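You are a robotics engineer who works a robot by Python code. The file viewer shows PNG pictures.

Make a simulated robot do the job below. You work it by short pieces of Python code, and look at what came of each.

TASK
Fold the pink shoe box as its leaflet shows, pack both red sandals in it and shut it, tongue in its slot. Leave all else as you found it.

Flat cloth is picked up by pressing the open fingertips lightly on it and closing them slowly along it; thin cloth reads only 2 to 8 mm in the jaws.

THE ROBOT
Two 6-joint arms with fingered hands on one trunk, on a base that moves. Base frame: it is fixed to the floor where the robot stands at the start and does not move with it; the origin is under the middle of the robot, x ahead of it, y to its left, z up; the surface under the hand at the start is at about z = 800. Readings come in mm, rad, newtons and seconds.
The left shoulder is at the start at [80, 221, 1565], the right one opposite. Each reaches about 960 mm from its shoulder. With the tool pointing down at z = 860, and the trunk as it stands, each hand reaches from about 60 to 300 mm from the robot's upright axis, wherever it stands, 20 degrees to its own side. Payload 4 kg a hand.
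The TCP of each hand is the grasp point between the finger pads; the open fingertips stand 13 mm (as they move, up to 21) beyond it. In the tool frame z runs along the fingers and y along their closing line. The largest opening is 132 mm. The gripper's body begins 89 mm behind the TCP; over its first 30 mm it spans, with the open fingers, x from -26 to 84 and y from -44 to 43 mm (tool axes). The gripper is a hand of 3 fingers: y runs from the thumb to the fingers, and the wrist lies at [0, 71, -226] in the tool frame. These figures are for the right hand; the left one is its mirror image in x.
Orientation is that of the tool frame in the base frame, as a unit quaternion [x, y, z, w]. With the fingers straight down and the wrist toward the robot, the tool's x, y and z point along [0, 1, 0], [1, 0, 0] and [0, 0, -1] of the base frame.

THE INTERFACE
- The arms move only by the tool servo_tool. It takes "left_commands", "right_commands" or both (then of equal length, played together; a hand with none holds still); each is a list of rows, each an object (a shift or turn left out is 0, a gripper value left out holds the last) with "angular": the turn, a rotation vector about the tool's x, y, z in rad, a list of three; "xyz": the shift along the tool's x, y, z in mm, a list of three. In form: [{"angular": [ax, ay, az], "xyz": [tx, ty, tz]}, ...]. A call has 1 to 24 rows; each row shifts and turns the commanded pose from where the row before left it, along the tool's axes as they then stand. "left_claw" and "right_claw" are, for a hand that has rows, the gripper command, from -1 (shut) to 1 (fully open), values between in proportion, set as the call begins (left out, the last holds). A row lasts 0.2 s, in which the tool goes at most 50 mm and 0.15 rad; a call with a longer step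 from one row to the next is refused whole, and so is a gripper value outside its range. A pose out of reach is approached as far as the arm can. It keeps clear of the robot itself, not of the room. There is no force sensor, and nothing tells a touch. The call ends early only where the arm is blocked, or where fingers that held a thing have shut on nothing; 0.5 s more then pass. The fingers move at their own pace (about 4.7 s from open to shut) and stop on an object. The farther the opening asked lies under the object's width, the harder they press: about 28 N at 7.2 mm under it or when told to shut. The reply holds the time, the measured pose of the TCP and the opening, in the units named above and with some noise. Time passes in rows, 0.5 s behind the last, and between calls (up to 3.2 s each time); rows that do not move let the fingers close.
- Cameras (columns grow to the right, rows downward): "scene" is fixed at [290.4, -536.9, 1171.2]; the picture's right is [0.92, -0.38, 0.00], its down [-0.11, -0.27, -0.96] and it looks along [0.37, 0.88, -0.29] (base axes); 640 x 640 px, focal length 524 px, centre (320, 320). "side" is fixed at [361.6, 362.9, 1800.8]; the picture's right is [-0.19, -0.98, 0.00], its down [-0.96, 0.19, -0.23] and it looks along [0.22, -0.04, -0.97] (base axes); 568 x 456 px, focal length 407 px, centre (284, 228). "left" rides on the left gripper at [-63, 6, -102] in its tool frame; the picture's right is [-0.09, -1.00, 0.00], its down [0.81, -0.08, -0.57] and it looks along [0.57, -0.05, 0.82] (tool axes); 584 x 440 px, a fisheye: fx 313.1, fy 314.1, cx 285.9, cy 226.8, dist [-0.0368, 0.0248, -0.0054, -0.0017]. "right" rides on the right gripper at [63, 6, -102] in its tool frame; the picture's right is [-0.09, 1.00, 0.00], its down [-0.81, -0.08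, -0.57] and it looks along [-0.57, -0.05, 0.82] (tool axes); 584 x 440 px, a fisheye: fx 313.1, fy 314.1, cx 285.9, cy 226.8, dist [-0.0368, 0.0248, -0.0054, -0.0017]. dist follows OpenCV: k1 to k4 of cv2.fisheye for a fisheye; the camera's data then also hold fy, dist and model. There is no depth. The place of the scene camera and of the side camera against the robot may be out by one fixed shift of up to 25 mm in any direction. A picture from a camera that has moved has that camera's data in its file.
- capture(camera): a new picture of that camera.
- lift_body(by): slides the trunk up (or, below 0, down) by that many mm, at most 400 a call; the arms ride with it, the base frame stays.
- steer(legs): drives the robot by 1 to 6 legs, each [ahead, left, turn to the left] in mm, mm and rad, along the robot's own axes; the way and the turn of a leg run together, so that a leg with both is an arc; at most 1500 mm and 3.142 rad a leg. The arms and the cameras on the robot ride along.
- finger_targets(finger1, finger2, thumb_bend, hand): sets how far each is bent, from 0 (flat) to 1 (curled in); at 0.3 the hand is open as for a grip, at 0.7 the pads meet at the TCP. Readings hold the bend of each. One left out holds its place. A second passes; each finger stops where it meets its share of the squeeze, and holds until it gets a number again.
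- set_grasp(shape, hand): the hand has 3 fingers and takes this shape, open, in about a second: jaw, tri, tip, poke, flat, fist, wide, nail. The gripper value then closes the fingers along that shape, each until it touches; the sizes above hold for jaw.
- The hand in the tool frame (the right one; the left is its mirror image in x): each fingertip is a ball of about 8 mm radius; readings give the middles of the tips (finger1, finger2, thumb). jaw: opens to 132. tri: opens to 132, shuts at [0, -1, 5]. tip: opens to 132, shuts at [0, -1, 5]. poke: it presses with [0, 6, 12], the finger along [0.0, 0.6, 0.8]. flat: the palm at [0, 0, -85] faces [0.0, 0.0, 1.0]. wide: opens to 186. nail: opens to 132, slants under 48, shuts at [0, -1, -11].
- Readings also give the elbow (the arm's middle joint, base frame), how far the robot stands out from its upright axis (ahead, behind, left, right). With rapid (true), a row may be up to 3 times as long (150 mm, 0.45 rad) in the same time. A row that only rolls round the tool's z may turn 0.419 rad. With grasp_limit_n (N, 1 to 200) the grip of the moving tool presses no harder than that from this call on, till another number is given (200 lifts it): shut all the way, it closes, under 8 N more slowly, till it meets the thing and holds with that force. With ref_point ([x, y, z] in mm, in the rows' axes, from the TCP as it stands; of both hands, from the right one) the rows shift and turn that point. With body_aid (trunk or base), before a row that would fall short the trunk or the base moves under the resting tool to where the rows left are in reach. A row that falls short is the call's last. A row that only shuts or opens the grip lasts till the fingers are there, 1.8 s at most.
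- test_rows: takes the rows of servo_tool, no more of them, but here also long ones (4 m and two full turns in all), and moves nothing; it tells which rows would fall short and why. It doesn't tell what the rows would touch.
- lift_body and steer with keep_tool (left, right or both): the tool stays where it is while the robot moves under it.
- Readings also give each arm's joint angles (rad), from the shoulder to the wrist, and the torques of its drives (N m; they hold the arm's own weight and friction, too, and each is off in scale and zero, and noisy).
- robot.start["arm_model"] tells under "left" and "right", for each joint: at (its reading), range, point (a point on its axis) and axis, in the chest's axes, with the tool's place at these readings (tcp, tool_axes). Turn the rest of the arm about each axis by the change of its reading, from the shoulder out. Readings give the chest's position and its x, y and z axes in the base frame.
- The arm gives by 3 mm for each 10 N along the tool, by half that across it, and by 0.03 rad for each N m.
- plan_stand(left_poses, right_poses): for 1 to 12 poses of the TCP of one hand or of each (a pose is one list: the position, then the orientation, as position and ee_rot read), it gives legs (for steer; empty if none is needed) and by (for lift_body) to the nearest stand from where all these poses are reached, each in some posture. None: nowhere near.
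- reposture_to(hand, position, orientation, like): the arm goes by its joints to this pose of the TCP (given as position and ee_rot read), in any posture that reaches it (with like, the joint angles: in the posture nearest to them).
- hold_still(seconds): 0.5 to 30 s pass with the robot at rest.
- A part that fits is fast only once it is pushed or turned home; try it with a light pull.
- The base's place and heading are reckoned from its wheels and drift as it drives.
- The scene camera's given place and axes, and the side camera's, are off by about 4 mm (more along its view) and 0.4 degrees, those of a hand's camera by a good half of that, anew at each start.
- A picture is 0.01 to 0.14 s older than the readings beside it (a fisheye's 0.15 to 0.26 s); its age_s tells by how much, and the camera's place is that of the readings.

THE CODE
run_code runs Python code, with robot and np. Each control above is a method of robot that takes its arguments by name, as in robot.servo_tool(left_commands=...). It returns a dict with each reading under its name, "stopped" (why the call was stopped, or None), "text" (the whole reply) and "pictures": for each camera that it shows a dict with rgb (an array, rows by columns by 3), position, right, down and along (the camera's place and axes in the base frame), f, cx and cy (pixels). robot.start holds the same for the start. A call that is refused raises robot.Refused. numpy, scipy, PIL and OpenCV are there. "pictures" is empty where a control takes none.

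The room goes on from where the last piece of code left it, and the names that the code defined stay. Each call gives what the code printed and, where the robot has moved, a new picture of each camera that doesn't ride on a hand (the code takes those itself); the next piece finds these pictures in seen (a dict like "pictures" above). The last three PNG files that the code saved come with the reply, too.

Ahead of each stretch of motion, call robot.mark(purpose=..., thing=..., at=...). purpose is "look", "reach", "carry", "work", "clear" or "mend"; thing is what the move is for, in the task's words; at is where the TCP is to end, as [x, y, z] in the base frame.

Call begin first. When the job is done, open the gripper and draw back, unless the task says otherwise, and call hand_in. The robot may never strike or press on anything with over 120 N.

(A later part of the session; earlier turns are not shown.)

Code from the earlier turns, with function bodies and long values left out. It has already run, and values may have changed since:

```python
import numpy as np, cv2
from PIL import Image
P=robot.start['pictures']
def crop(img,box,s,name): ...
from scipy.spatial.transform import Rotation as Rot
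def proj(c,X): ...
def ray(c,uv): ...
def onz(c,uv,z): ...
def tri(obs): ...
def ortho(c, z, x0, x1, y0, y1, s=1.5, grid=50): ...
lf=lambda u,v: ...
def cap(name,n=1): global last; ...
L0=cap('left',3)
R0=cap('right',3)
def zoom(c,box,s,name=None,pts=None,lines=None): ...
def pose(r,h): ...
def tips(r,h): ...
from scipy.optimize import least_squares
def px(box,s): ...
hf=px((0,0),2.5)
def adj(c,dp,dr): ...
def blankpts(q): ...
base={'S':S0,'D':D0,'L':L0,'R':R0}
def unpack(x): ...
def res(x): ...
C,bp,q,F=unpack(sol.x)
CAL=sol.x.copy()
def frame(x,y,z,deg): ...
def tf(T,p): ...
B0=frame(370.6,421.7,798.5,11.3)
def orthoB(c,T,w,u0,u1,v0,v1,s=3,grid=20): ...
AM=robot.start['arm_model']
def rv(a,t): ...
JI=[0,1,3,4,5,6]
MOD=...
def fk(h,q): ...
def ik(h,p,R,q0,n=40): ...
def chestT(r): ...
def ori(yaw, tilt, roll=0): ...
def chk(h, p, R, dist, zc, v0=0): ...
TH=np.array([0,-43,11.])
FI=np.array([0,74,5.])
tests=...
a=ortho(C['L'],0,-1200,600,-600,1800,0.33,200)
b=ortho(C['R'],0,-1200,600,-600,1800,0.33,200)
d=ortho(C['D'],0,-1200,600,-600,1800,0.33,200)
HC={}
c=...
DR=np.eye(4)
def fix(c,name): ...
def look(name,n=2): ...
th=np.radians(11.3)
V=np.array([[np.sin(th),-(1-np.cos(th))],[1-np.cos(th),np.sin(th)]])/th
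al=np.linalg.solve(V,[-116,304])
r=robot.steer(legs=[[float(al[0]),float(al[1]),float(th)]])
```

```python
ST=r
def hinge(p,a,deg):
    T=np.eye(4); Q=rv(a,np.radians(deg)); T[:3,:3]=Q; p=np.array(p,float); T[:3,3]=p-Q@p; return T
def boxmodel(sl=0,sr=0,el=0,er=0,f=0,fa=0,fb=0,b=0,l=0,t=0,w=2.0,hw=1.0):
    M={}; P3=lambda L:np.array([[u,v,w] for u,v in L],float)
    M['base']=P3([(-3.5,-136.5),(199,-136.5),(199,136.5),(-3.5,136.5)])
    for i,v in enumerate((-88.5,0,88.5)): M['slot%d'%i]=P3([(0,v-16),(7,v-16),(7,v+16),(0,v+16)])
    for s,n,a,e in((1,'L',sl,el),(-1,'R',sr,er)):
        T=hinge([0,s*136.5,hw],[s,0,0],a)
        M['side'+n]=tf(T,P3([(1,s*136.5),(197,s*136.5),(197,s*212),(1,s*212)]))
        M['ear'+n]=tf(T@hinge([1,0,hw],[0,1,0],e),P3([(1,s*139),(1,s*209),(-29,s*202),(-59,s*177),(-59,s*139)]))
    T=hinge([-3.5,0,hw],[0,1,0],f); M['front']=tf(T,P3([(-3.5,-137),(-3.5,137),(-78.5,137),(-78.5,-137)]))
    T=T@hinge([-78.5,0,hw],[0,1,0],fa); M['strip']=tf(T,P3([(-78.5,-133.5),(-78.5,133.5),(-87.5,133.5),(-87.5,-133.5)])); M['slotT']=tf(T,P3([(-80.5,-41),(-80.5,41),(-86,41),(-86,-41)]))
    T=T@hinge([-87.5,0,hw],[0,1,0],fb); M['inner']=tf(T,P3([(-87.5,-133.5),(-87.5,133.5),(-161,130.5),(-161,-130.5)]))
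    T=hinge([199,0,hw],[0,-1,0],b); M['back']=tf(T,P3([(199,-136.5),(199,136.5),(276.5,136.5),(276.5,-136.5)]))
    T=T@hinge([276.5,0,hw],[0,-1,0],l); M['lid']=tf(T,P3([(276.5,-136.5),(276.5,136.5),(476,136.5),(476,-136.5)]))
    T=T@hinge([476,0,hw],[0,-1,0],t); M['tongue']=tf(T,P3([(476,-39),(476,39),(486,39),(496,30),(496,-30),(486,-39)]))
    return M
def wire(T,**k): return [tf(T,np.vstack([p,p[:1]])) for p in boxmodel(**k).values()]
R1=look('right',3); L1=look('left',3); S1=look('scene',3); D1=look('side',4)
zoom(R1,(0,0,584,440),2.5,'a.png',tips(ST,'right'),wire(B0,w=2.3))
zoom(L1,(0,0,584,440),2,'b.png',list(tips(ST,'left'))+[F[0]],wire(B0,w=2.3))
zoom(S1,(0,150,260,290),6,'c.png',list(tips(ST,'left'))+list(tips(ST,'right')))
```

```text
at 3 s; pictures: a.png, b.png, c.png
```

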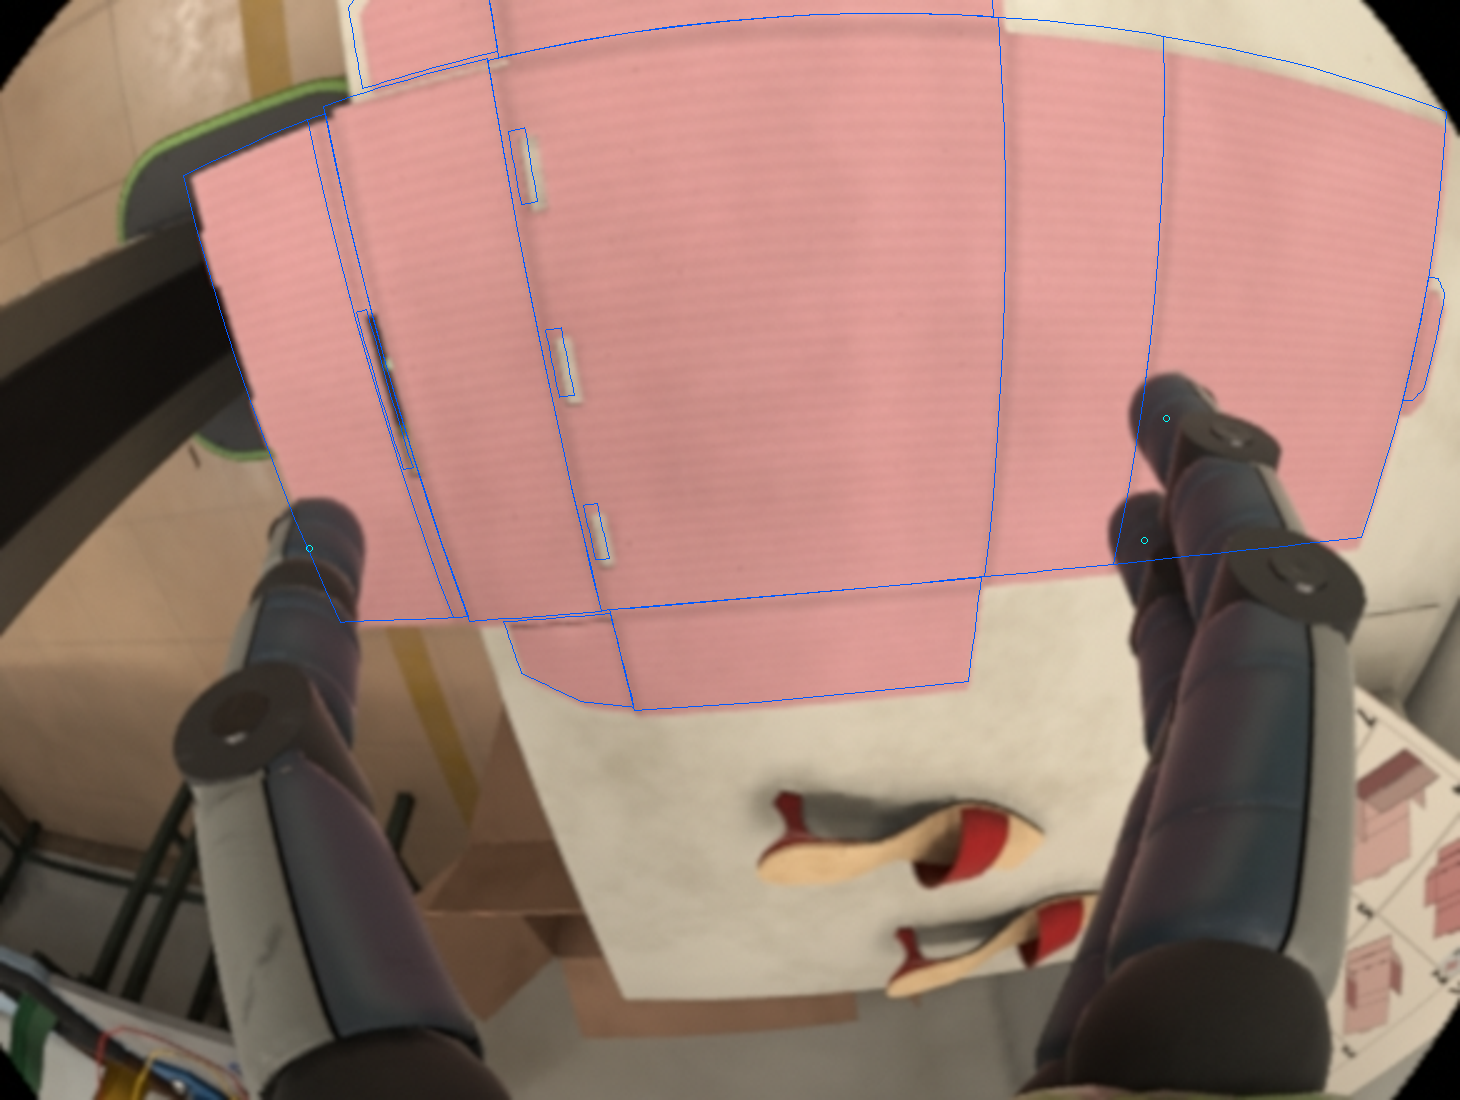

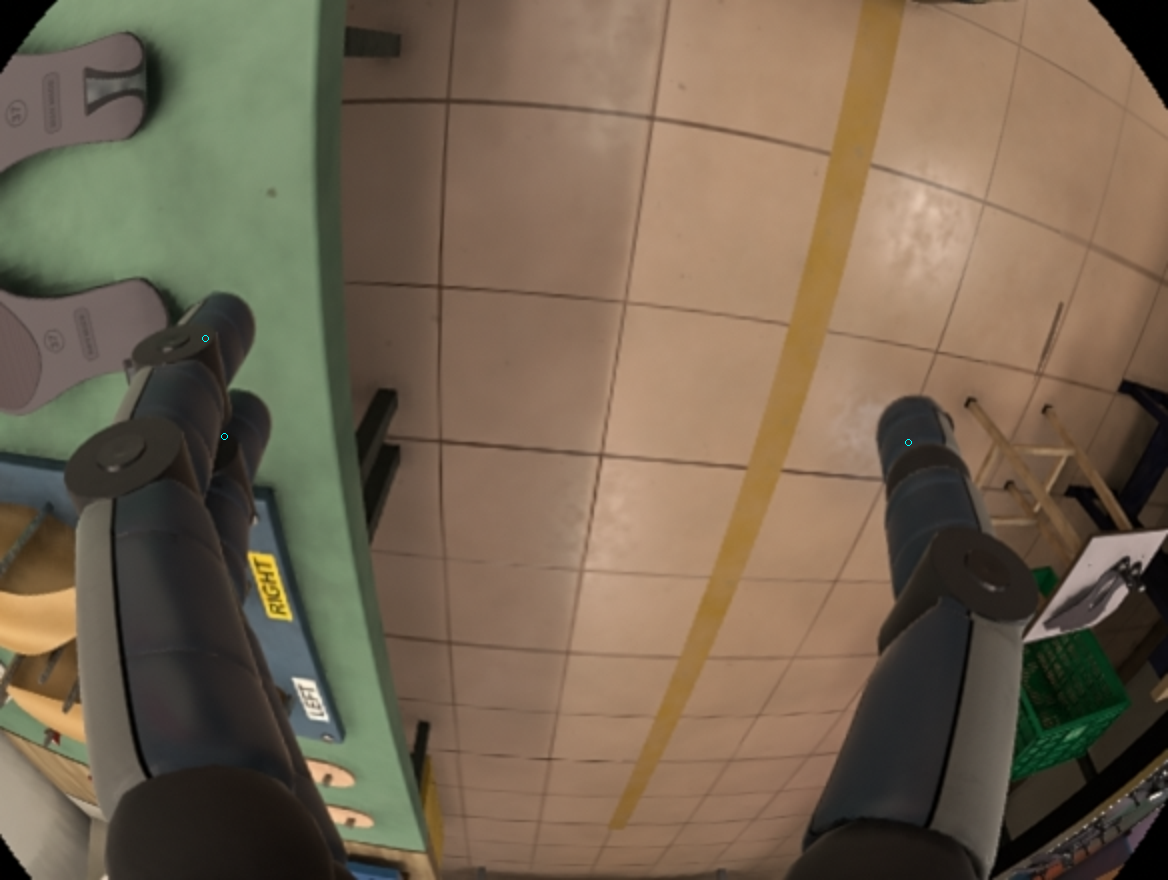

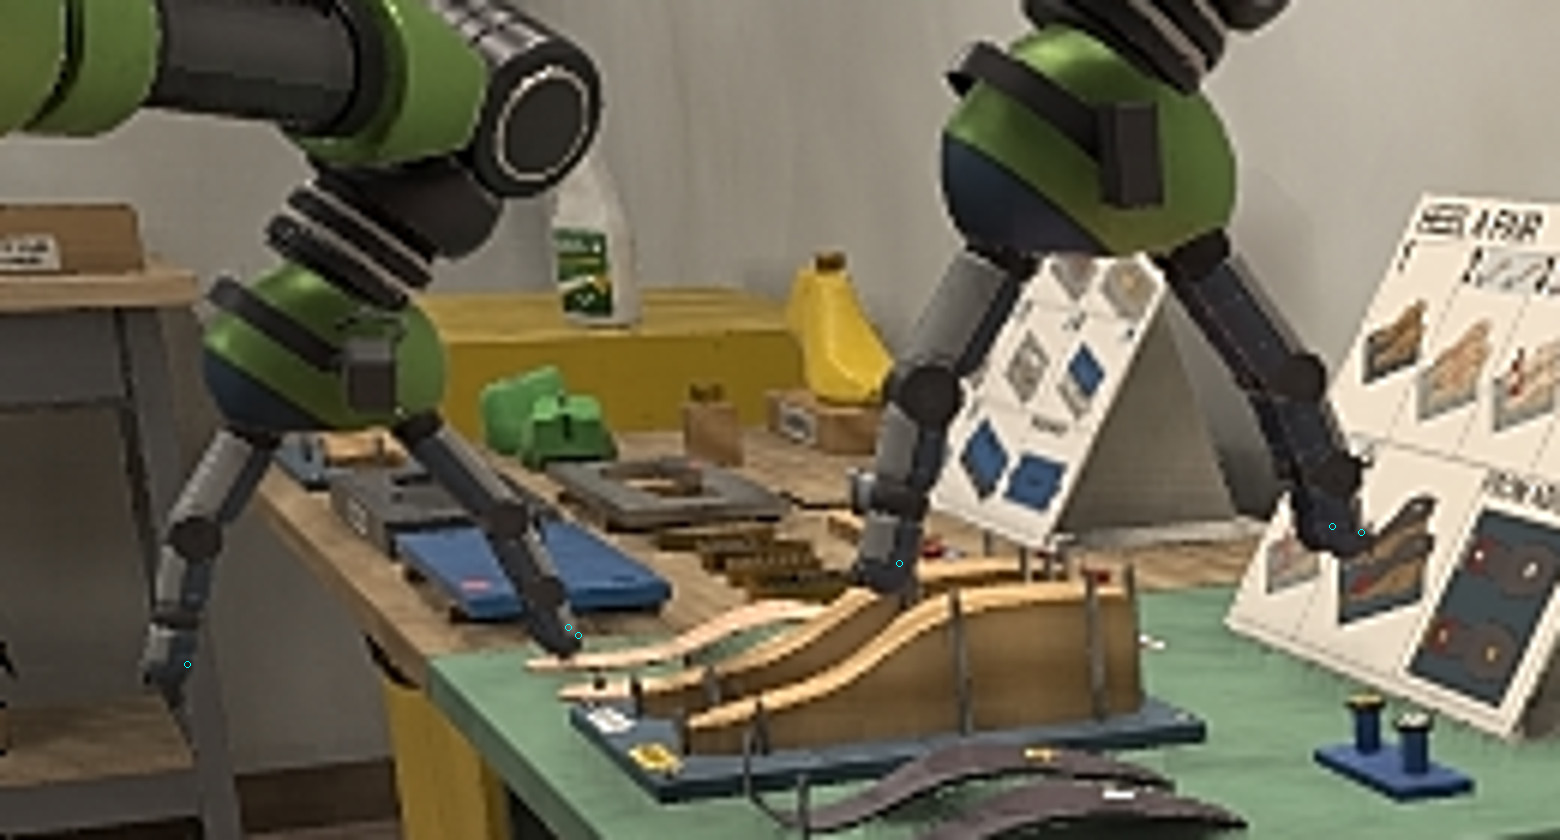

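```python
import time
t0=time.time()
for h in('right','left'):
    cs=[robot.capture(camera=h)['pictures'][h] for _ in range(8)]
    ps=np.array([c['position'] for c in cs]); al=np.array([c['along'] for c in cs])
    print(ps.mean(0),ps.std(0),al.std(0)*1000)
    p,R=pose(robot.start,h); c=P[h]; print(R.T@(c['position']-p),[(R.T@c[k]).round(4).tolist() for k in('right','down','along')])
    p,R=pose(ST,h); print(R.T@(ps.mean(0)-p))
print(time.time()-t0)
print(L0['position'],P['left']['position'],R0['position'],P['right']['position'])
```

```text
[ 435.3  546.  1120.3] [0. 0. 0.] [0. 0. 0.]
[  62.51    5.21 -103.39] [[-0.0932, 0.9956, -0.0026], [-0.8155, -0.0778, -0.5734], [-0.5711, -0.0514, 0.8193]]
[  62.99    7.   -100.88]
[ 206.2  856.9 1031.5] [0. 0. 0.] [0. 0. 0.]
[ -63.14    8.56 -102.42] [[-0.0918, -0.9958, 0.0007], [0.8147, -0.0755, -0.575], [0.5726, -0.0521, 0.8182]]
[-64.77   5.26 -99.14]
8.179460763931274
[ 415.7  481.  1033.9] [ 415.7  481.  1033.9] [ 582.7  132.7 1120.7] [ 582.7  132.7 1120.7]
at 3 s; pictures: none, as the robot has not moved
```

```python
def orth(M): return Rot.from_matrix(M).as_matrix()
MNT={'right':dict(p=np.array([61.8,2.2,-102.4]),p0=np.array([63,6,-102.]),A=orth(np.array([[-0.0925,0.9957,-0.001],[-0.815,-0.0766,-0.5742],[-0.5718,-0.0520,0.8187]]).T)),
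     'left':dict(p=np.array([-60.5,7.7,-100.6]),p0=np.array([-63,6,-102.]),A=orth(np.array([[-0.0925,-0.9957,0.001],[0.815,-0.0766,-0.5742],[0.5718,-0.0520,0.8187]]).T))}
EST={}
def look(name,n=2):
    c=cap(name,n)
    if name in('scene','side'): return fix(c,name)
    m=MNT[name]; p,R=pose(ST,name)
    Rc=orth(np.array([c['right'],c['down'],c['along']]).T)@m['A'].T
    R=orth(R+Rc); p=(p+c['position']-R@m['p0'])/2
    EST[name]=(p,R); c['position']=p+R@m['p']; c['right'],c['down'],c['along']=(R@m['A']).T; c['tool']=(p,R); c['tips']=np.array(ST[name+'_fingertips'])
    return c
R1=look('right',3)
pk=[((199,136.5),(1006,30)),((476,136.5),(1443,122)),((476,-136.5),(1361,547)),((197,-212),(970,688)),((1,-212),(637,715)),((-161,130.5),(192,177)),((3.5,88.5),(534,172)),((3.5,0),(568,368)),((3.5,-88.5),(603,538)),((-83.3,41),(371,314)),((-83.3,-41),(414,476)),((198,-136.5),(983,585))]
def fitbox(obs,T0,dof=(0,1,2,3),w=2.3):
    a0=np.degrees(np.arctan2(T0[1,0],T0[0,0])); x0=np.r_[T0[:3,3],a0]
    def full(x): y=x0.copy(); y[list(dof)]=x; return y
    def f(x):
        T=frame(*full(x)); return np.concatenate([proj(c,tf(T,p if len(p)==3 else [*p,w]))-uv for c,p,uv in obs])
    s=least_squares(f,x0[list(dof)],loss='soft_l1'); print(full(s.x),'res',s.fun.round(1)); return frame(*full(s.x))
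B1=fitbox([(R1,p,hf(*uv)) for p,uv in pk],B0)
def balls(c,rad=8.3):
    p,R=c['tool']; out=[]
    for t in c['tips']:
        X=p+R@t; d=X-c['position']; d/=np.linalg.norm(d); a=np.cross(d,[0.3,0.5,0.8]); a/=np.linalg.norm(a); b=np.cross(d,a)
        out.append([X+rad*(np.cos(s)*a+np.sin(s)*b) for s in np.linspace(0,2*np.pi,25)])
    return out
zoom(R1,(0,0,584,440),2.5,'a.png',None,wire(B1,w=2.3)+balls(R1))
L1=look('left',2); zoom(L1,(0,100,584,300),2.5,'b.png',None,balls(L1))
zoom(D1,(120,190,260,360),6,'c.png',list(tips(ST,'right'))+[R1['position']])
```

```text
[373.9  418.54 799.43  10.87] res [ 0.4 -0.1  1.7  1.1 -1.2 -0.7 -0.5 -0.7  0.5 -0.2 -0.5  0.1 -0.4  0.5  0.1  0.5 -0.2 -0.1 -0.6  0.6  0.3 -1.2  0.7 -0.7]
at 3 s; pictures: a.png, b.png, c.png
```

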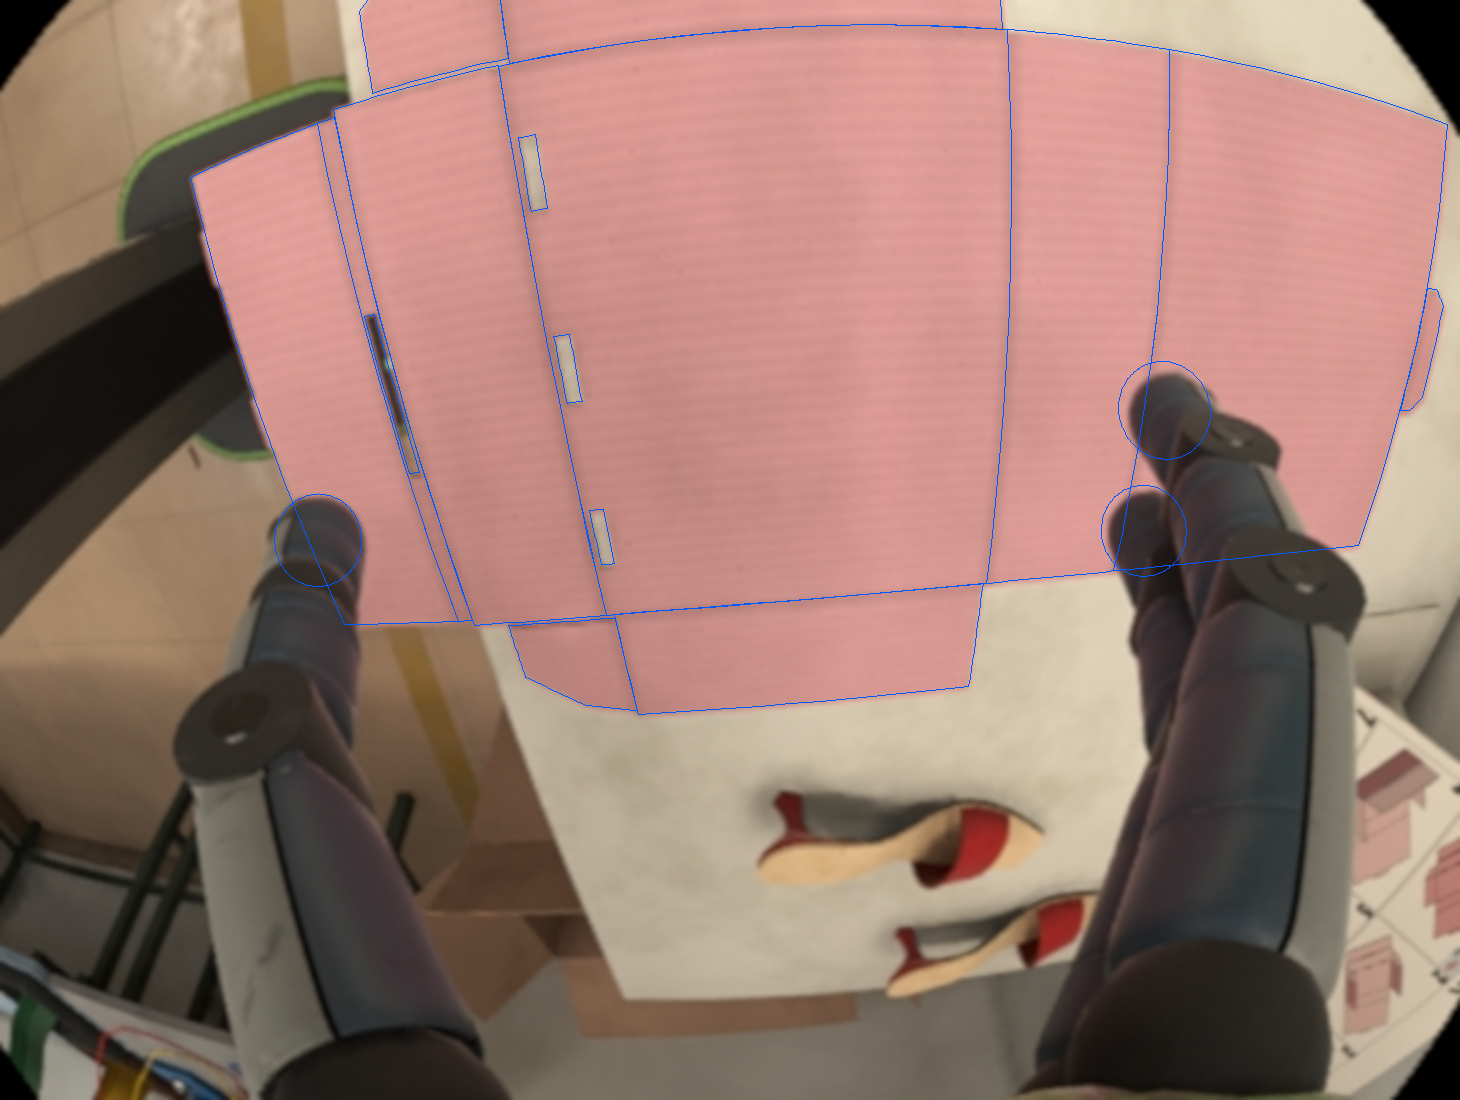

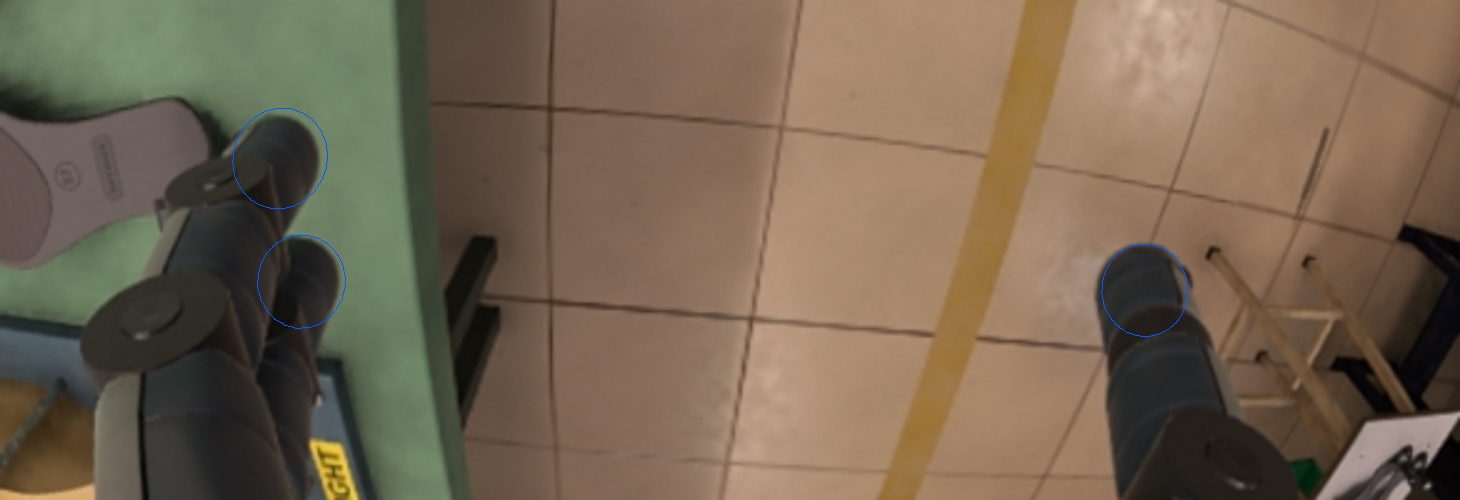

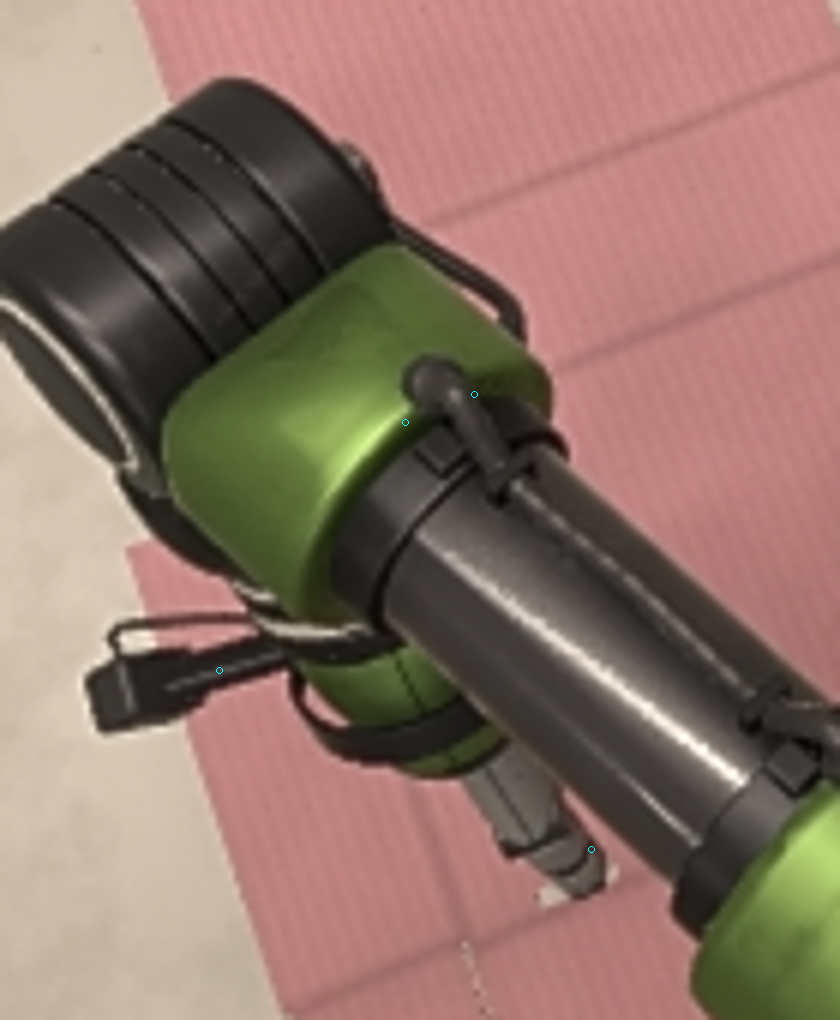

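```python
from scipy.interpolate import CubicSpline, PchipInterpolator
from scipy.spatial.transform import RotationSpline, Slerp
B1[2,3]=799.5
DR=B1@np.linalg.inv(B0)
CMD={h:(EST[h][0].copy(),EST[h][1].copy()) for h in('left','right')}; NAV={'left':2,'right':2}
def WP(T,p,R,off=(0,0,0)):
    R=T[:3,:3]@R; return (tf(T,p)-R@np.array(off,float),R)
def dense(h,wps,start=None,off=(0,0,0),lin=False):
    W=[start or CMD[h]]+list(wps); off=np.array(off,float)
    ps=np.array([w[0]+w[1]@off for w in W]); Rs=Rot.from_matrix(np.array([w[1] for w in W]))
    d=np.maximum(np.hypot(np.linalg.norm(np.diff(ps,axis=0),axis=1),200*(Rs[:-1].inv()*Rs[1:]).magnitude()),1e-3)
    s=np.r_[0,np.cumsum(d)]; ss=np.linspace(0,s[-1],400)
    pp=np.stack([np.interp(ss,s,ps[:,i]) for i in range(3)],1) if lin else PchipInterpolator(s,ps)(ss)
    RR=Slerp(s,Rs)(ss); return pp-RR.apply(off),RR
def plan(paths,v=35,w=0.12,n=None,off={},lin=False,ease=True):
    D={}; need=1
    for h,wps in paths.items():
        pp,RR=dense(h,wps,off=off.get(h,(0,0,0)),lin=lin)
        c=np.maximum(np.linalg.norm(np.diff(pp,axis=0),axis=1)/v,(RR[:-1].inv()*RR[1:]).magnitude()/w)+1e-9
        D[h]=(pp,RR,np.r_[0,np.cumsum(c)]); need=max(need,c.sum())
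    if n is None: n=int(np.ceil(need+(1.4 if ease else 0)))
    wt=np.ones(n)
    if ease and n>=4: wt[0]=.5; wt[-1]=.35; wt[-2]=.75
    f=np.cumsum(wt)/wt.sum(); out={}
    for h,(pp,RR,c) in D.items():
        t=np.minimum(f*c[-1],c[-1]); Q=Slerp(c,RR)(t).as_matrix()
        out[h]=[(np.array([np.interp(ti,c,pp[:,i]) for i in range(3)]),Qi) for ti,Qi in zip(t,Q)]
    return out
def rows(h,seq):
    p,R=CMD[h]; o=[]
    for p2,R2 in seq:
        o.append({'xyz':(R.T@(p2-p)).tolist(),'angular':Rot.from_matrix(R.T@R2).as_rotvec().tolist()}); p,R=p2,R2
    return o
def spheres(h,p,R,ps,tp):
    sx=1 if h=='right' else -1
    L=[((0,0,-112),46),((sx*70,6,-112),20),((sx*85,6,-135),20),((-sx*40,5,-108),15),((0,20,-165),38),((0,45,-195),42)]
    for t in tp:
        sg=-1 if t is tp[2] else 1; t=np.array(t); k=np.array([t[0],sg*(36+0.25*abs(t[1])),-44]); b=np.array([t[0],sg*27,-88])
        L+=[(t,8),((t+k)/2,11),(k,12),((k+b)/2,12)]
    S=[(p+R@np.array(a,float),r) for a,r in L]+[(ps[4],68)]+[(ps[4]+(ps[3]-ps[4])*s,55) for s in(.3,.6,1)]+[(ps[2],75)]
    return np.array([s[0] for s in S]),np.array([s[1] for s in S])
def check(pl,verbose=True):
    Tc=chestT(ST); Ti=np.linalg.inv(Tc); n=len(next(iter(pl.values()))); SP={}
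    for h in('left','right'):
        q=np.array(ST[h+'_joint angles'])[JI]; seq=pl.get(h,[CMD[h]]*n); mg=[];es=[];dq=[];SP[h]=[]
        for p,R in seq:
            q2,e=ik(h,tf(Ti,p),Ti[:3,:3]@R,q); dq.append(np.abs(q2-q).max()); q=q2; es.append(e)
            mg.append(np.minimum(q-MOD[h]['rng'][:,0],MOD[h]['rng'][:,1]-q))
            SP[h].append(spheres(h,p,R,tf(Tc,fk(h,q)[2]),ST[h+'_fingertips']))
        if h in pl: print(h,'n',n,'margin',np.min(mg,0),'err %.3f'%max(es),'dq %.2f'%max(dq),'end',q)
    cl=[(np.linalg.norm(a[0][:,None]-b[0][None],axis=2)-a[1][:,None]-b[1][None]) for a,b in zip(SP['left'],SP['right'])]
    i=int(np.argmin([c.min() for c in cl])); print('arm-arm clearance %.0f at row %d'%(cl[i].min(),i),np.unravel_index(cl[i].argmin(),cl[i].shape))
def go(pl,claw={},free=(),extra=0,**kw):
    global ST
    if extra: pl={h:s+[s[-1]]*extra for h,s in pl.items()}
    n=len(next(iter(pl.values())))
    for i in range(0,n,24):
        a=dict(kw)
        for h,s in pl.items():
            a[h+'_commands']=rows(h,s[i:i+24])
            if h in claw and i==0: a[h+'_claw']=float(claw[h])
        ST=robot.servo_tool(**a)
        for h,s in pl.items(): CMD[h]=s[i:i+24][-1]
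        if ST['stopped'] or 'short' in ST['text']: print('STOPPED',ST['stopped'],ST['text']); return False
    report(free); return True
def report(free=()):
    for h in('left','right'):
        p,R=pose(ST,h); dp=p-CMD[h][0]; dr=Rot.from_matrix(R@CMD[h][1].T).as_rotvec()
        print(h,'p',p,'dev',dp.round(1),(dr*1000).round(),'w',ST[h+'_grip_width'],'tq',np.array(ST[h+'_joint torques'])[JI])
        if h in free and np.linalg.norm(dp)<6:
            NAV[h]=min(NAV[h]+1,6); CMD[h]=(CMD[h][0]+dp/NAV[h],Rot.from_rotvec(dr/NAV[h]).as_matrix()@CMD[h][1])
    print('t',ST['time'],'chest z',ST['chest position'][2])
def inB(T,X): return tf(np.linalg.inv(T),X)
def claw(wd): return wd/66-1
TO=np.array([0,-75,4.2]); TH=np.array([0,-42,11.])
RH=ori(65,27)
pl=plan({'right':[WP(B1,[78,0,30],RH,TO)],'left':[WP(B1,[-88,255,25],ori(-90,45),TH)]})
check(pl)
print(robot.test_rows(right_commands=rows('right',pl['right']),left_commands=rows('left',pl['left']))['text'])
```

```text
left n 16 margin [1.19 1.14 1.07 2.41 0.03 1.02] err 0.000 dq 0.09 end [ 0.41 -0.01  1.34  0.08 -1.37 -1.99]
right n 16 margin [ 1.37  1.19 -0.09  2.56  0.05  2.38] err 0.040 dq 0.55 end [-0.48  0.65  0.5  -0.14 -1.33 -0.62]
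arm-arm clearance 145 at row 15 (np.int64(10), np.int64(1))
right hand would fall short: row 12, 14 (row 12: the arm is stretched; short by 7.0 mm and 0.035 rad; the last pose is in reach with the trunk moved by -150.0 mm; with body_aid the robot looks for a place from which the rows are in reach)
left fingertips at the last pose, as now bent (base frame): [[241.0, 572.0, 912.0], [265.0, 576.0, 912.0], [233.0, 679.0, 808.0]]
right fingertips at the last pose, as now bent (base frame): [[469.0, 563.0, 898.0], [492.0, 557.0, 898.0], [448.0, 431.0, 831.0]]
at 3 s; pictures: scene, side
```

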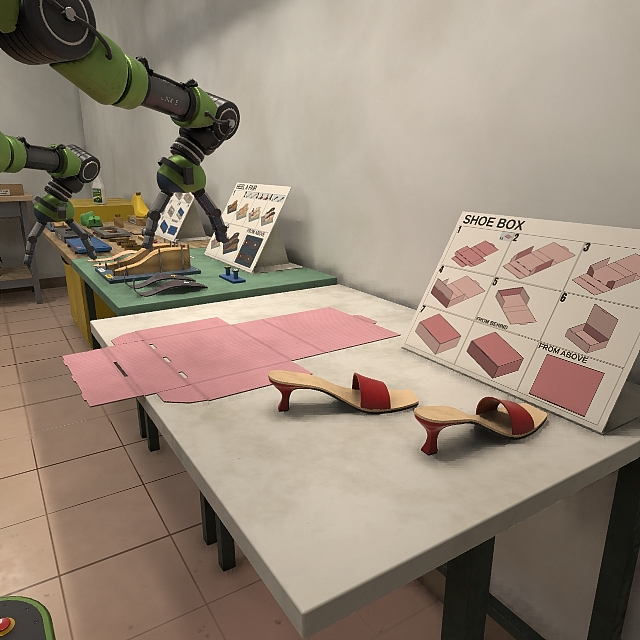

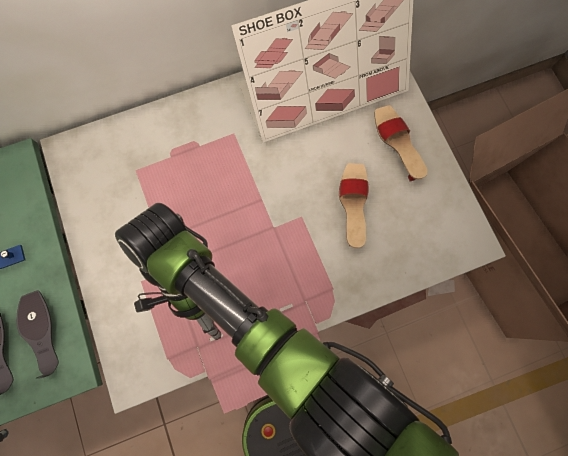

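```python
wR=WP(B1,[72,0,24],ori(65,25),TO); wL=WP(B1,[-88,255,25],ori(-90,45),TH)
robot.mark(purpose='reach',thing='pink shoe box',at=wR[0].tolist())
z0=ST['chest position'][2]
ST=robot.lift_body(by=-30)
for h in CMD: CMD[h]=(CMD[h][0]+[0,0,-30],CMD[h][1])
report(('left','right'))
pl=plan({'right':[WP(B1,[45,0,90],ori(42,20),TO),wR],'left':[wL]},off={'right':TO})
check(pl)
t=robot.test_rows(right_commands=rows('right',pl['right']),left_commands=rows('left',pl['left']))['text']; print(t)
if 'short' not in t:
    go(pl,claw={'left':claw(66)},free=('left','right'))
    print(ST['left_fingertips'],ST['left_bend'])
    R2=look('right'); L2=look('left'); S2=look('scene',3)
    zoom(R2,(0,0,584,440),2,'a.png',None,wire(B1)+balls(R2,7.5)); zoom(L2,(0,0,584,440),2,'b.png',None,wire(B1)+balls(L2,7.5))
    zoom(S2,(40,180,300,420),5,'c.png',list(tips(ST,'left'))+list(tips(ST,'right')))
```

```text
left p [189.5 917.4 902. ] dev [ 0.4 -0.9  1.4] [-1.  0.  0.] w 132.0 tq [-0.13 13.25  5.03 -0.27 -0.27  0.07]
right p [439.6 480.5 988.6] dev [-0.6 -2.  -0.5] [ 1. -1. -1.] w 131.7 tq [-0.5  20.11  5.53  0.13 -0.51  0.01]
t 4.1 chest z 1535.3
left n 16 margin [1.19 1.12 1.06 2.41 0.03 1.02] err 0.000 dq 0.10 end [ 0.41 -0.03  1.45  0.08 -1.46 -1.98]
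right n 16 margin [1.36 1.29 0.2  2.56 0.04 2.42] err 0.031 dq 0.15 end [-0.5   0.81  0.23 -0.16 -1.25 -0.58]
arm-arm clearance 137 at row 15 (np.int64(10), np.int64(1))
every row is in reach
left fingertips at the last pose, as now bent (base frame): [[241.0, 572.0, 912.0], [265.0, 576.0, 912.0], [233.0, 679.0, 807.0]]
right fingertips at the last pose, as now bent (base frame): [[464.0, 564.0, 887.0], [487.0, 558.0, 887.0], [442.0, 430.0, 825.0]]
left p [241.7 629.1 861.8] dev [-1.8 -1.7 -0.2] [ 2.  3. -0.] w 65.5 tq [-0.43  5.92  5.36  0.25 -0.1  -0.01]
right p [458.6 494.1 859.6] dev [-2.2 -2.2  0.6] [2. 0. 2.] w 131.7 tq [-0.34 18.85  4.47 -0.02 -0.28  0.03]
t 8.7 chest z 1535.3
[[-12.7, 41.6, 6.5], [12.5, 40.9, 5.9], [0.0, -42.2, 3.7]] [0.5, 0.5, 0.5]
at 9 s; pictures: scene, side, a.png, b.png, c.png
```

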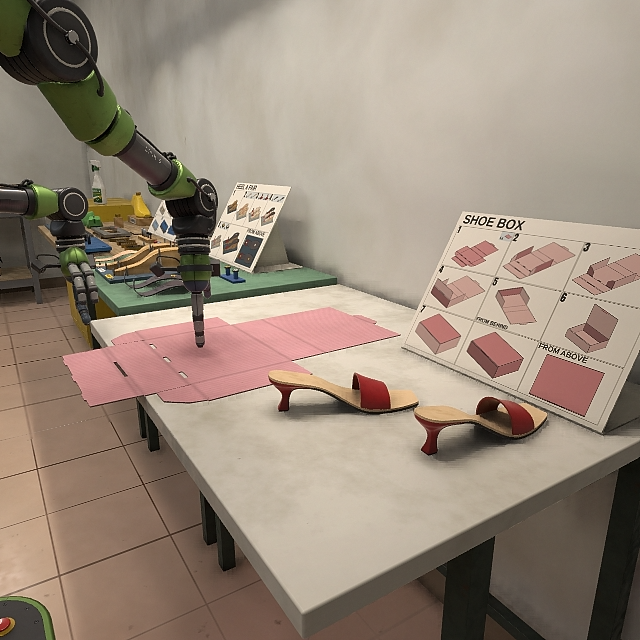

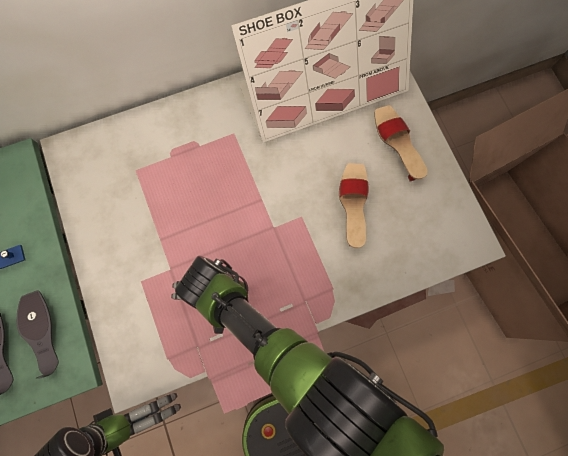

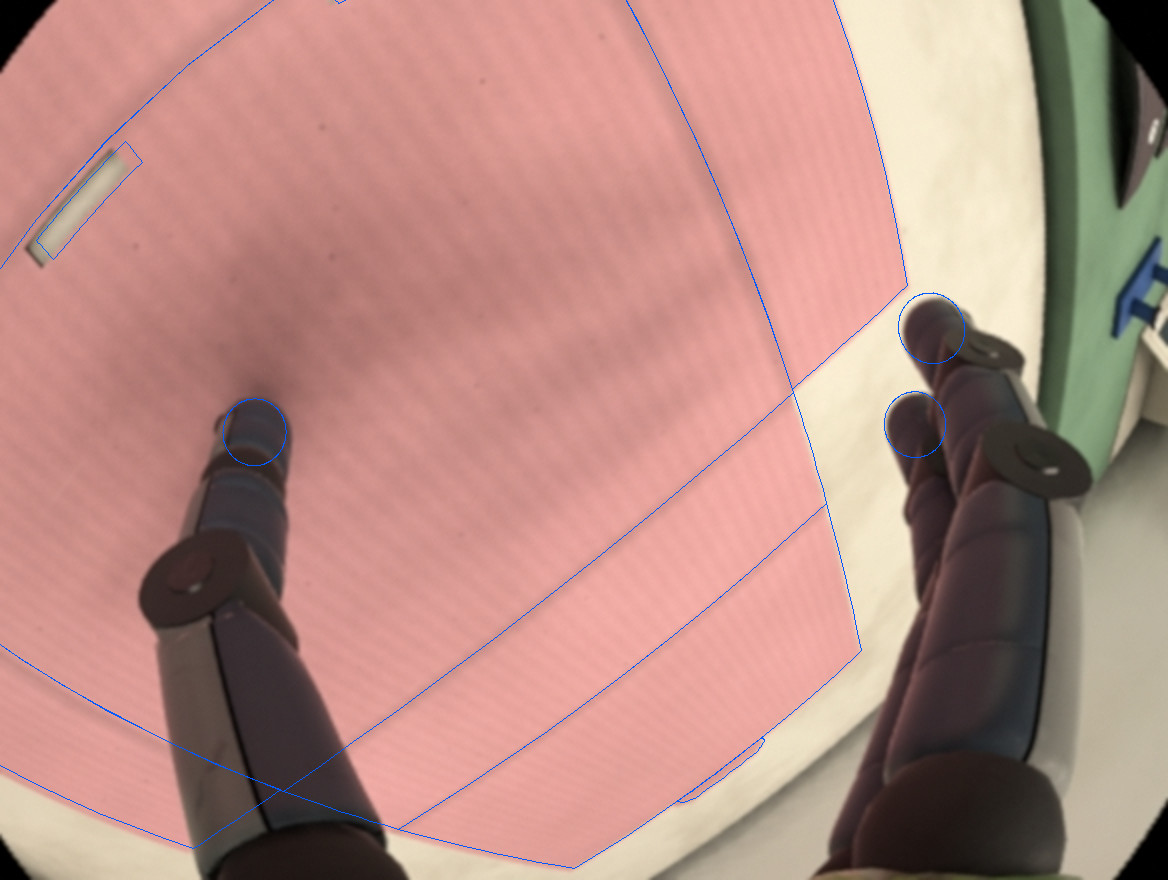

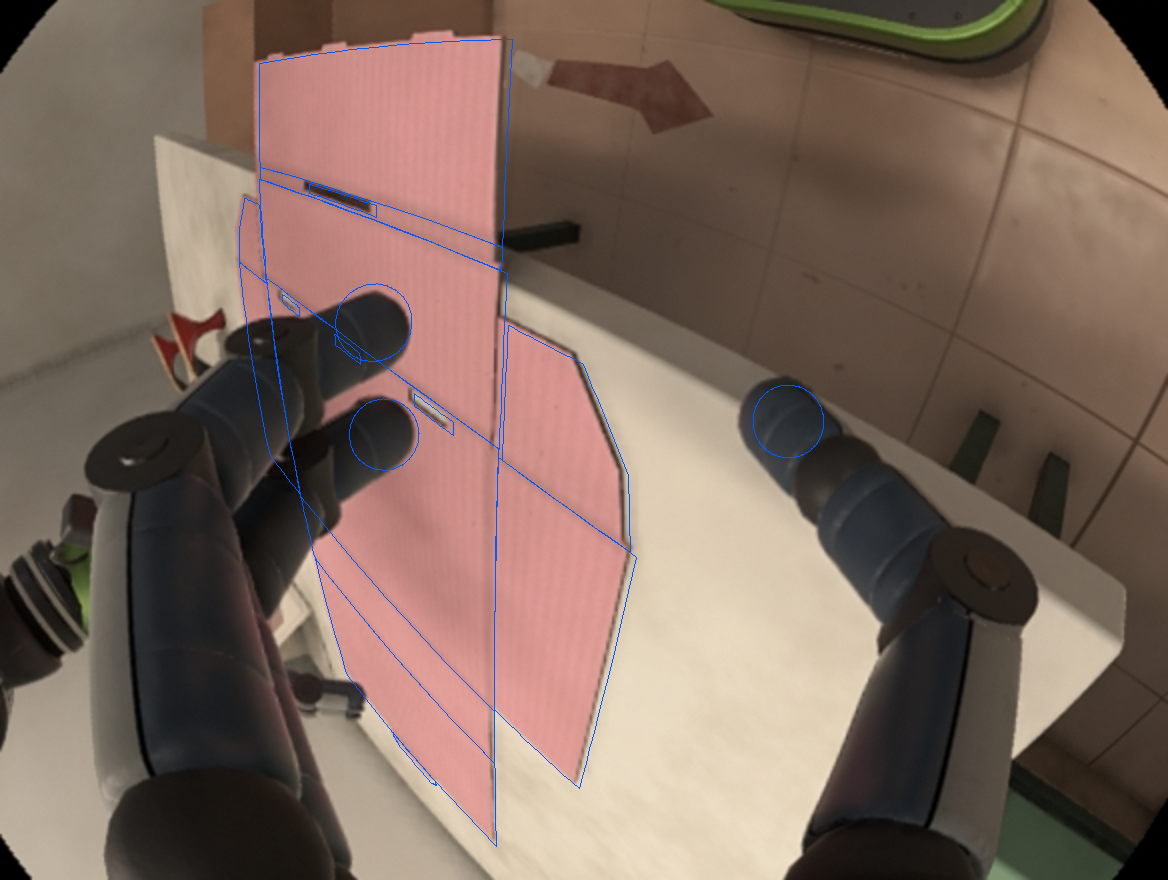

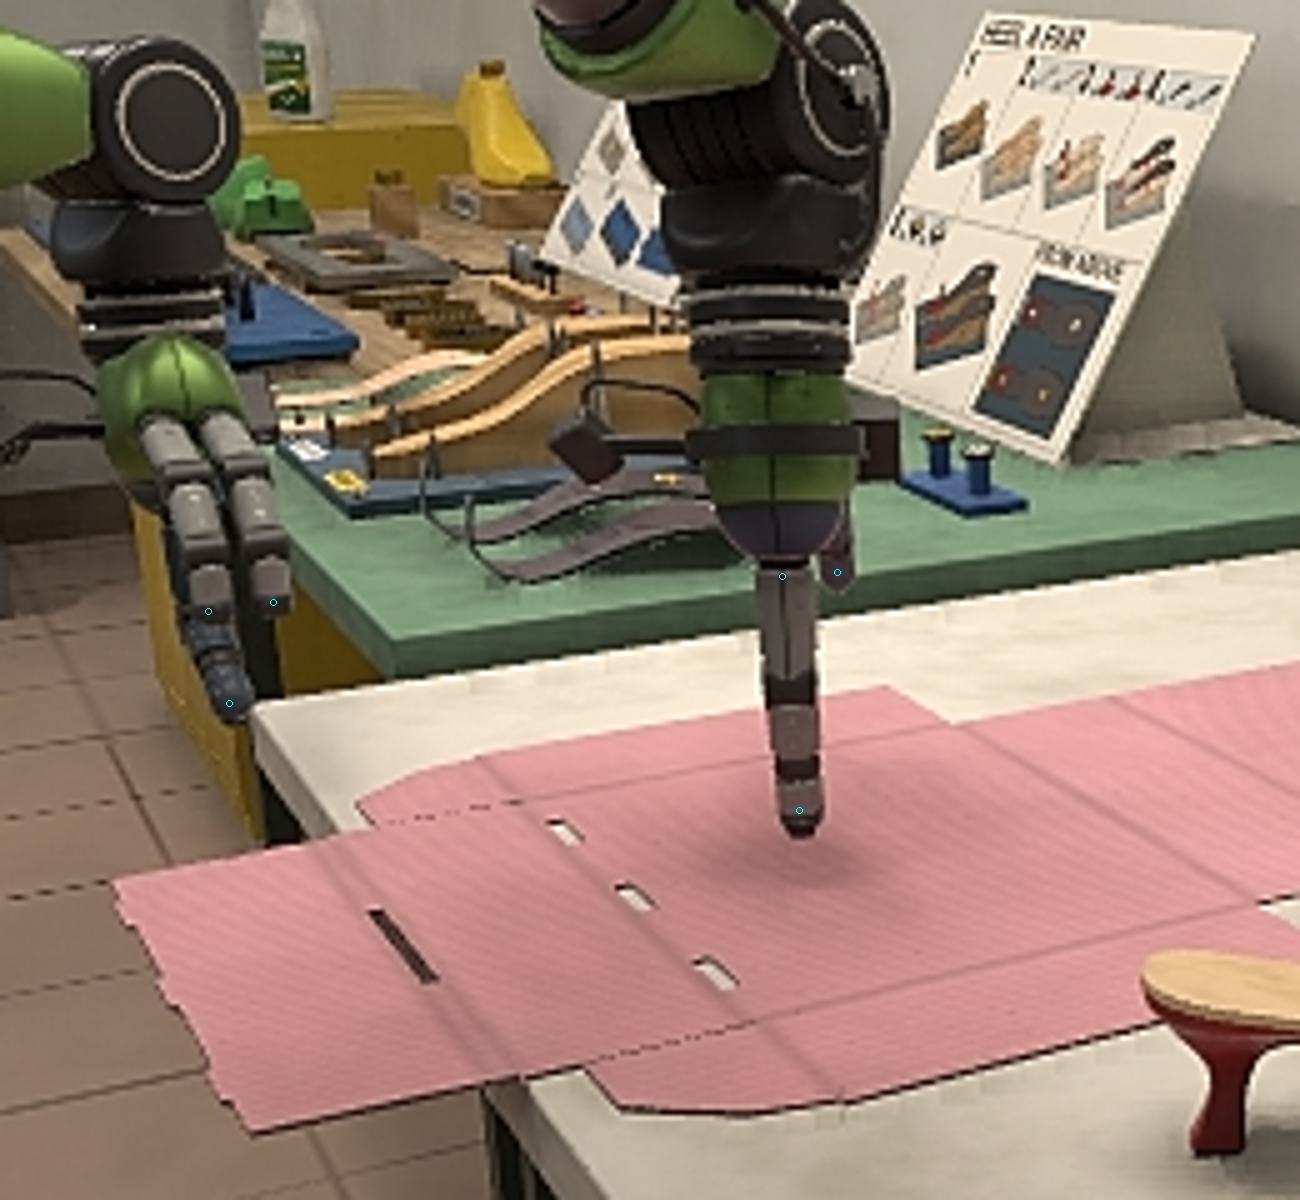

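```python
print(ST['right_joint angles'])
def toolplane(c,uv,x):
    p,R=c['tool']; o=R.T@(c['position']-p); d=R.T@ray(c,uv); return o+d*(x-o[0])/d[0]
h2=px((0,0),2)
print('thumb DIP,PIP',toolplane(L2,h2(842,462),-9),toolplane(L2,h2(988,570),-12),'finger',toolplane(L2,h2(265,338),-21),toolplane(L2,h2(138,447),-24))
print('open thumb',toolplane(R2,h2(243,460),9),toolplane(R2,h2(192,572),12),'finger',toolplane(R2,h2(987,347),21),toolplane(R2,h2(1040,455),24))
pl=plan({'right':[WP(B1,[64,0,8],ori(65,27),TO)]},v=6,off={'right':TO})
t=robot.test_rows(right_commands=rows('right',pl['right']))['text']; print(t)
if 'short' not in t:
    robot.mark(purpose='reach',thing='pink shoe box',at=pl['right'][-1][0].tolist())
    go(pl,free=('left',)); print(ST['right_fingertips'],inB(B1,tips(ST,'right')[2]))
```

```text
[-0.494, 0.848, 0.0, 0.138, -0.166, -1.196, -0.576]
thumb DIP,PIP [ -9.   -41.26 -23.08] [-12.   -54.58 -51.24] finger [-21.    52.03 -19.07] [-24.    53.08 -53.36]
open thumb [  9.   -61.92 -20.59] [ 12.   -54.71 -52.02] finger [ 21.    67.46 -22.21] [ 24.    53.07 -55.6 ]
every row is in reach
right fingertips at the last pose, as now bent (base frame): [[456.0, 561.0, 876.0], [479.0, 555.0, 876.0], [435.0, 429.0, 809.0]]
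left p [241.7 629.  862.2] dev [-1.4 -1.4  0.3] [1. 3. 2.] w 65.5 tq [-0.38  6.59  5.47  0.3   0.04  0.04]
right p [454.  492.1 848.5] dev [ 1.4 -1.5  3.2] [-10.  -3.   6.] w 131.7 tq [-0.33 13.78  1.66  0.4  -0.5  -0.13]
t 9.9 chest z 1534.6
[[11.6, 73.3, 5.4], [-12.1, 73.6, 4.8], [0.1, -74.9, 4.1]] [65.44 -2.18 11.93]
at 10 s; pictures: scene, side
```

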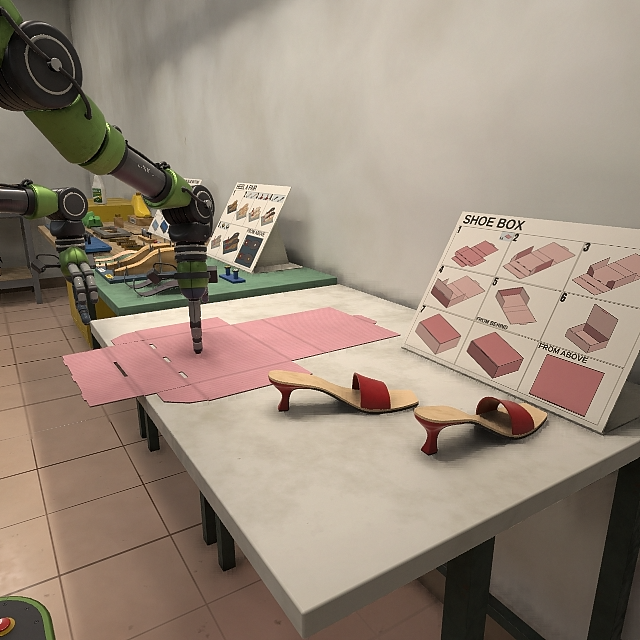

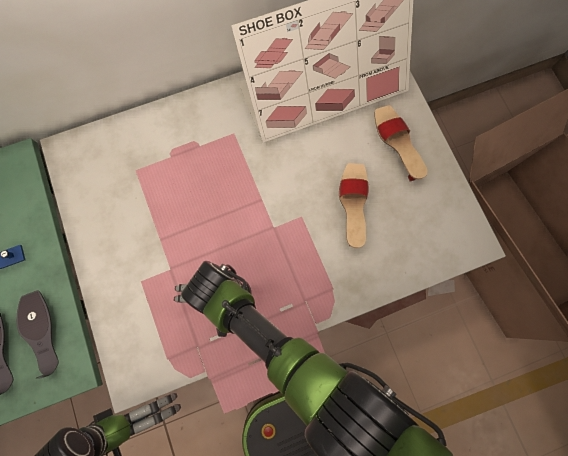

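```python
pl=plan({'right':[WP(B1,[64-108,0,8.8],ori(65,27),TO)]},v=14,off={'right':TO})
robot.mark(purpose='work',thing='pink shoe box',at=pl['right'][-1][0].tolist())
go(pl,free=('left',)); print(ST['right_fingertips'],inB(B1,tips(ST,'right')[2]))
B2=B1@frame(-108,0,0,0)
R2=look('right'); L2=look('left'); S2=look('scene',3); D2=look('side',3)
zoom(R2,(0,0,584,440),2,'a.png',None,wire(B2)); zoom(L2,(0,0,584,440),2,'b.png',None,wire(B2))
zoom(D2,(120,150,380,456),4,'c.png',None,wire(B2))
```

```text
left p [242.1 629.  862.1] dev [-0.7 -1.1  0.1] [ 1.  2. -0.] w 65.5 tq [-0.48  6.1   5.42  0.34 -0.09 -0.02]
right p [345.9 472.3 849.8] dev [-0.6 -0.9  3.7] [-10.  -2.   2.] w 131.8 tq [-0.54  9.82  4.73  0.4  -0.29 -0.08]
t 12.4 chest z 1534.5
[[11.6, 73.3, 5.4], [-12.1, 73.6, 4.8], [-0.1, -74.9, 5.0]] [-44.36  -0.84  12.43]
at 12 s; pictures: scene, side, a.png, b.png, c.png
```

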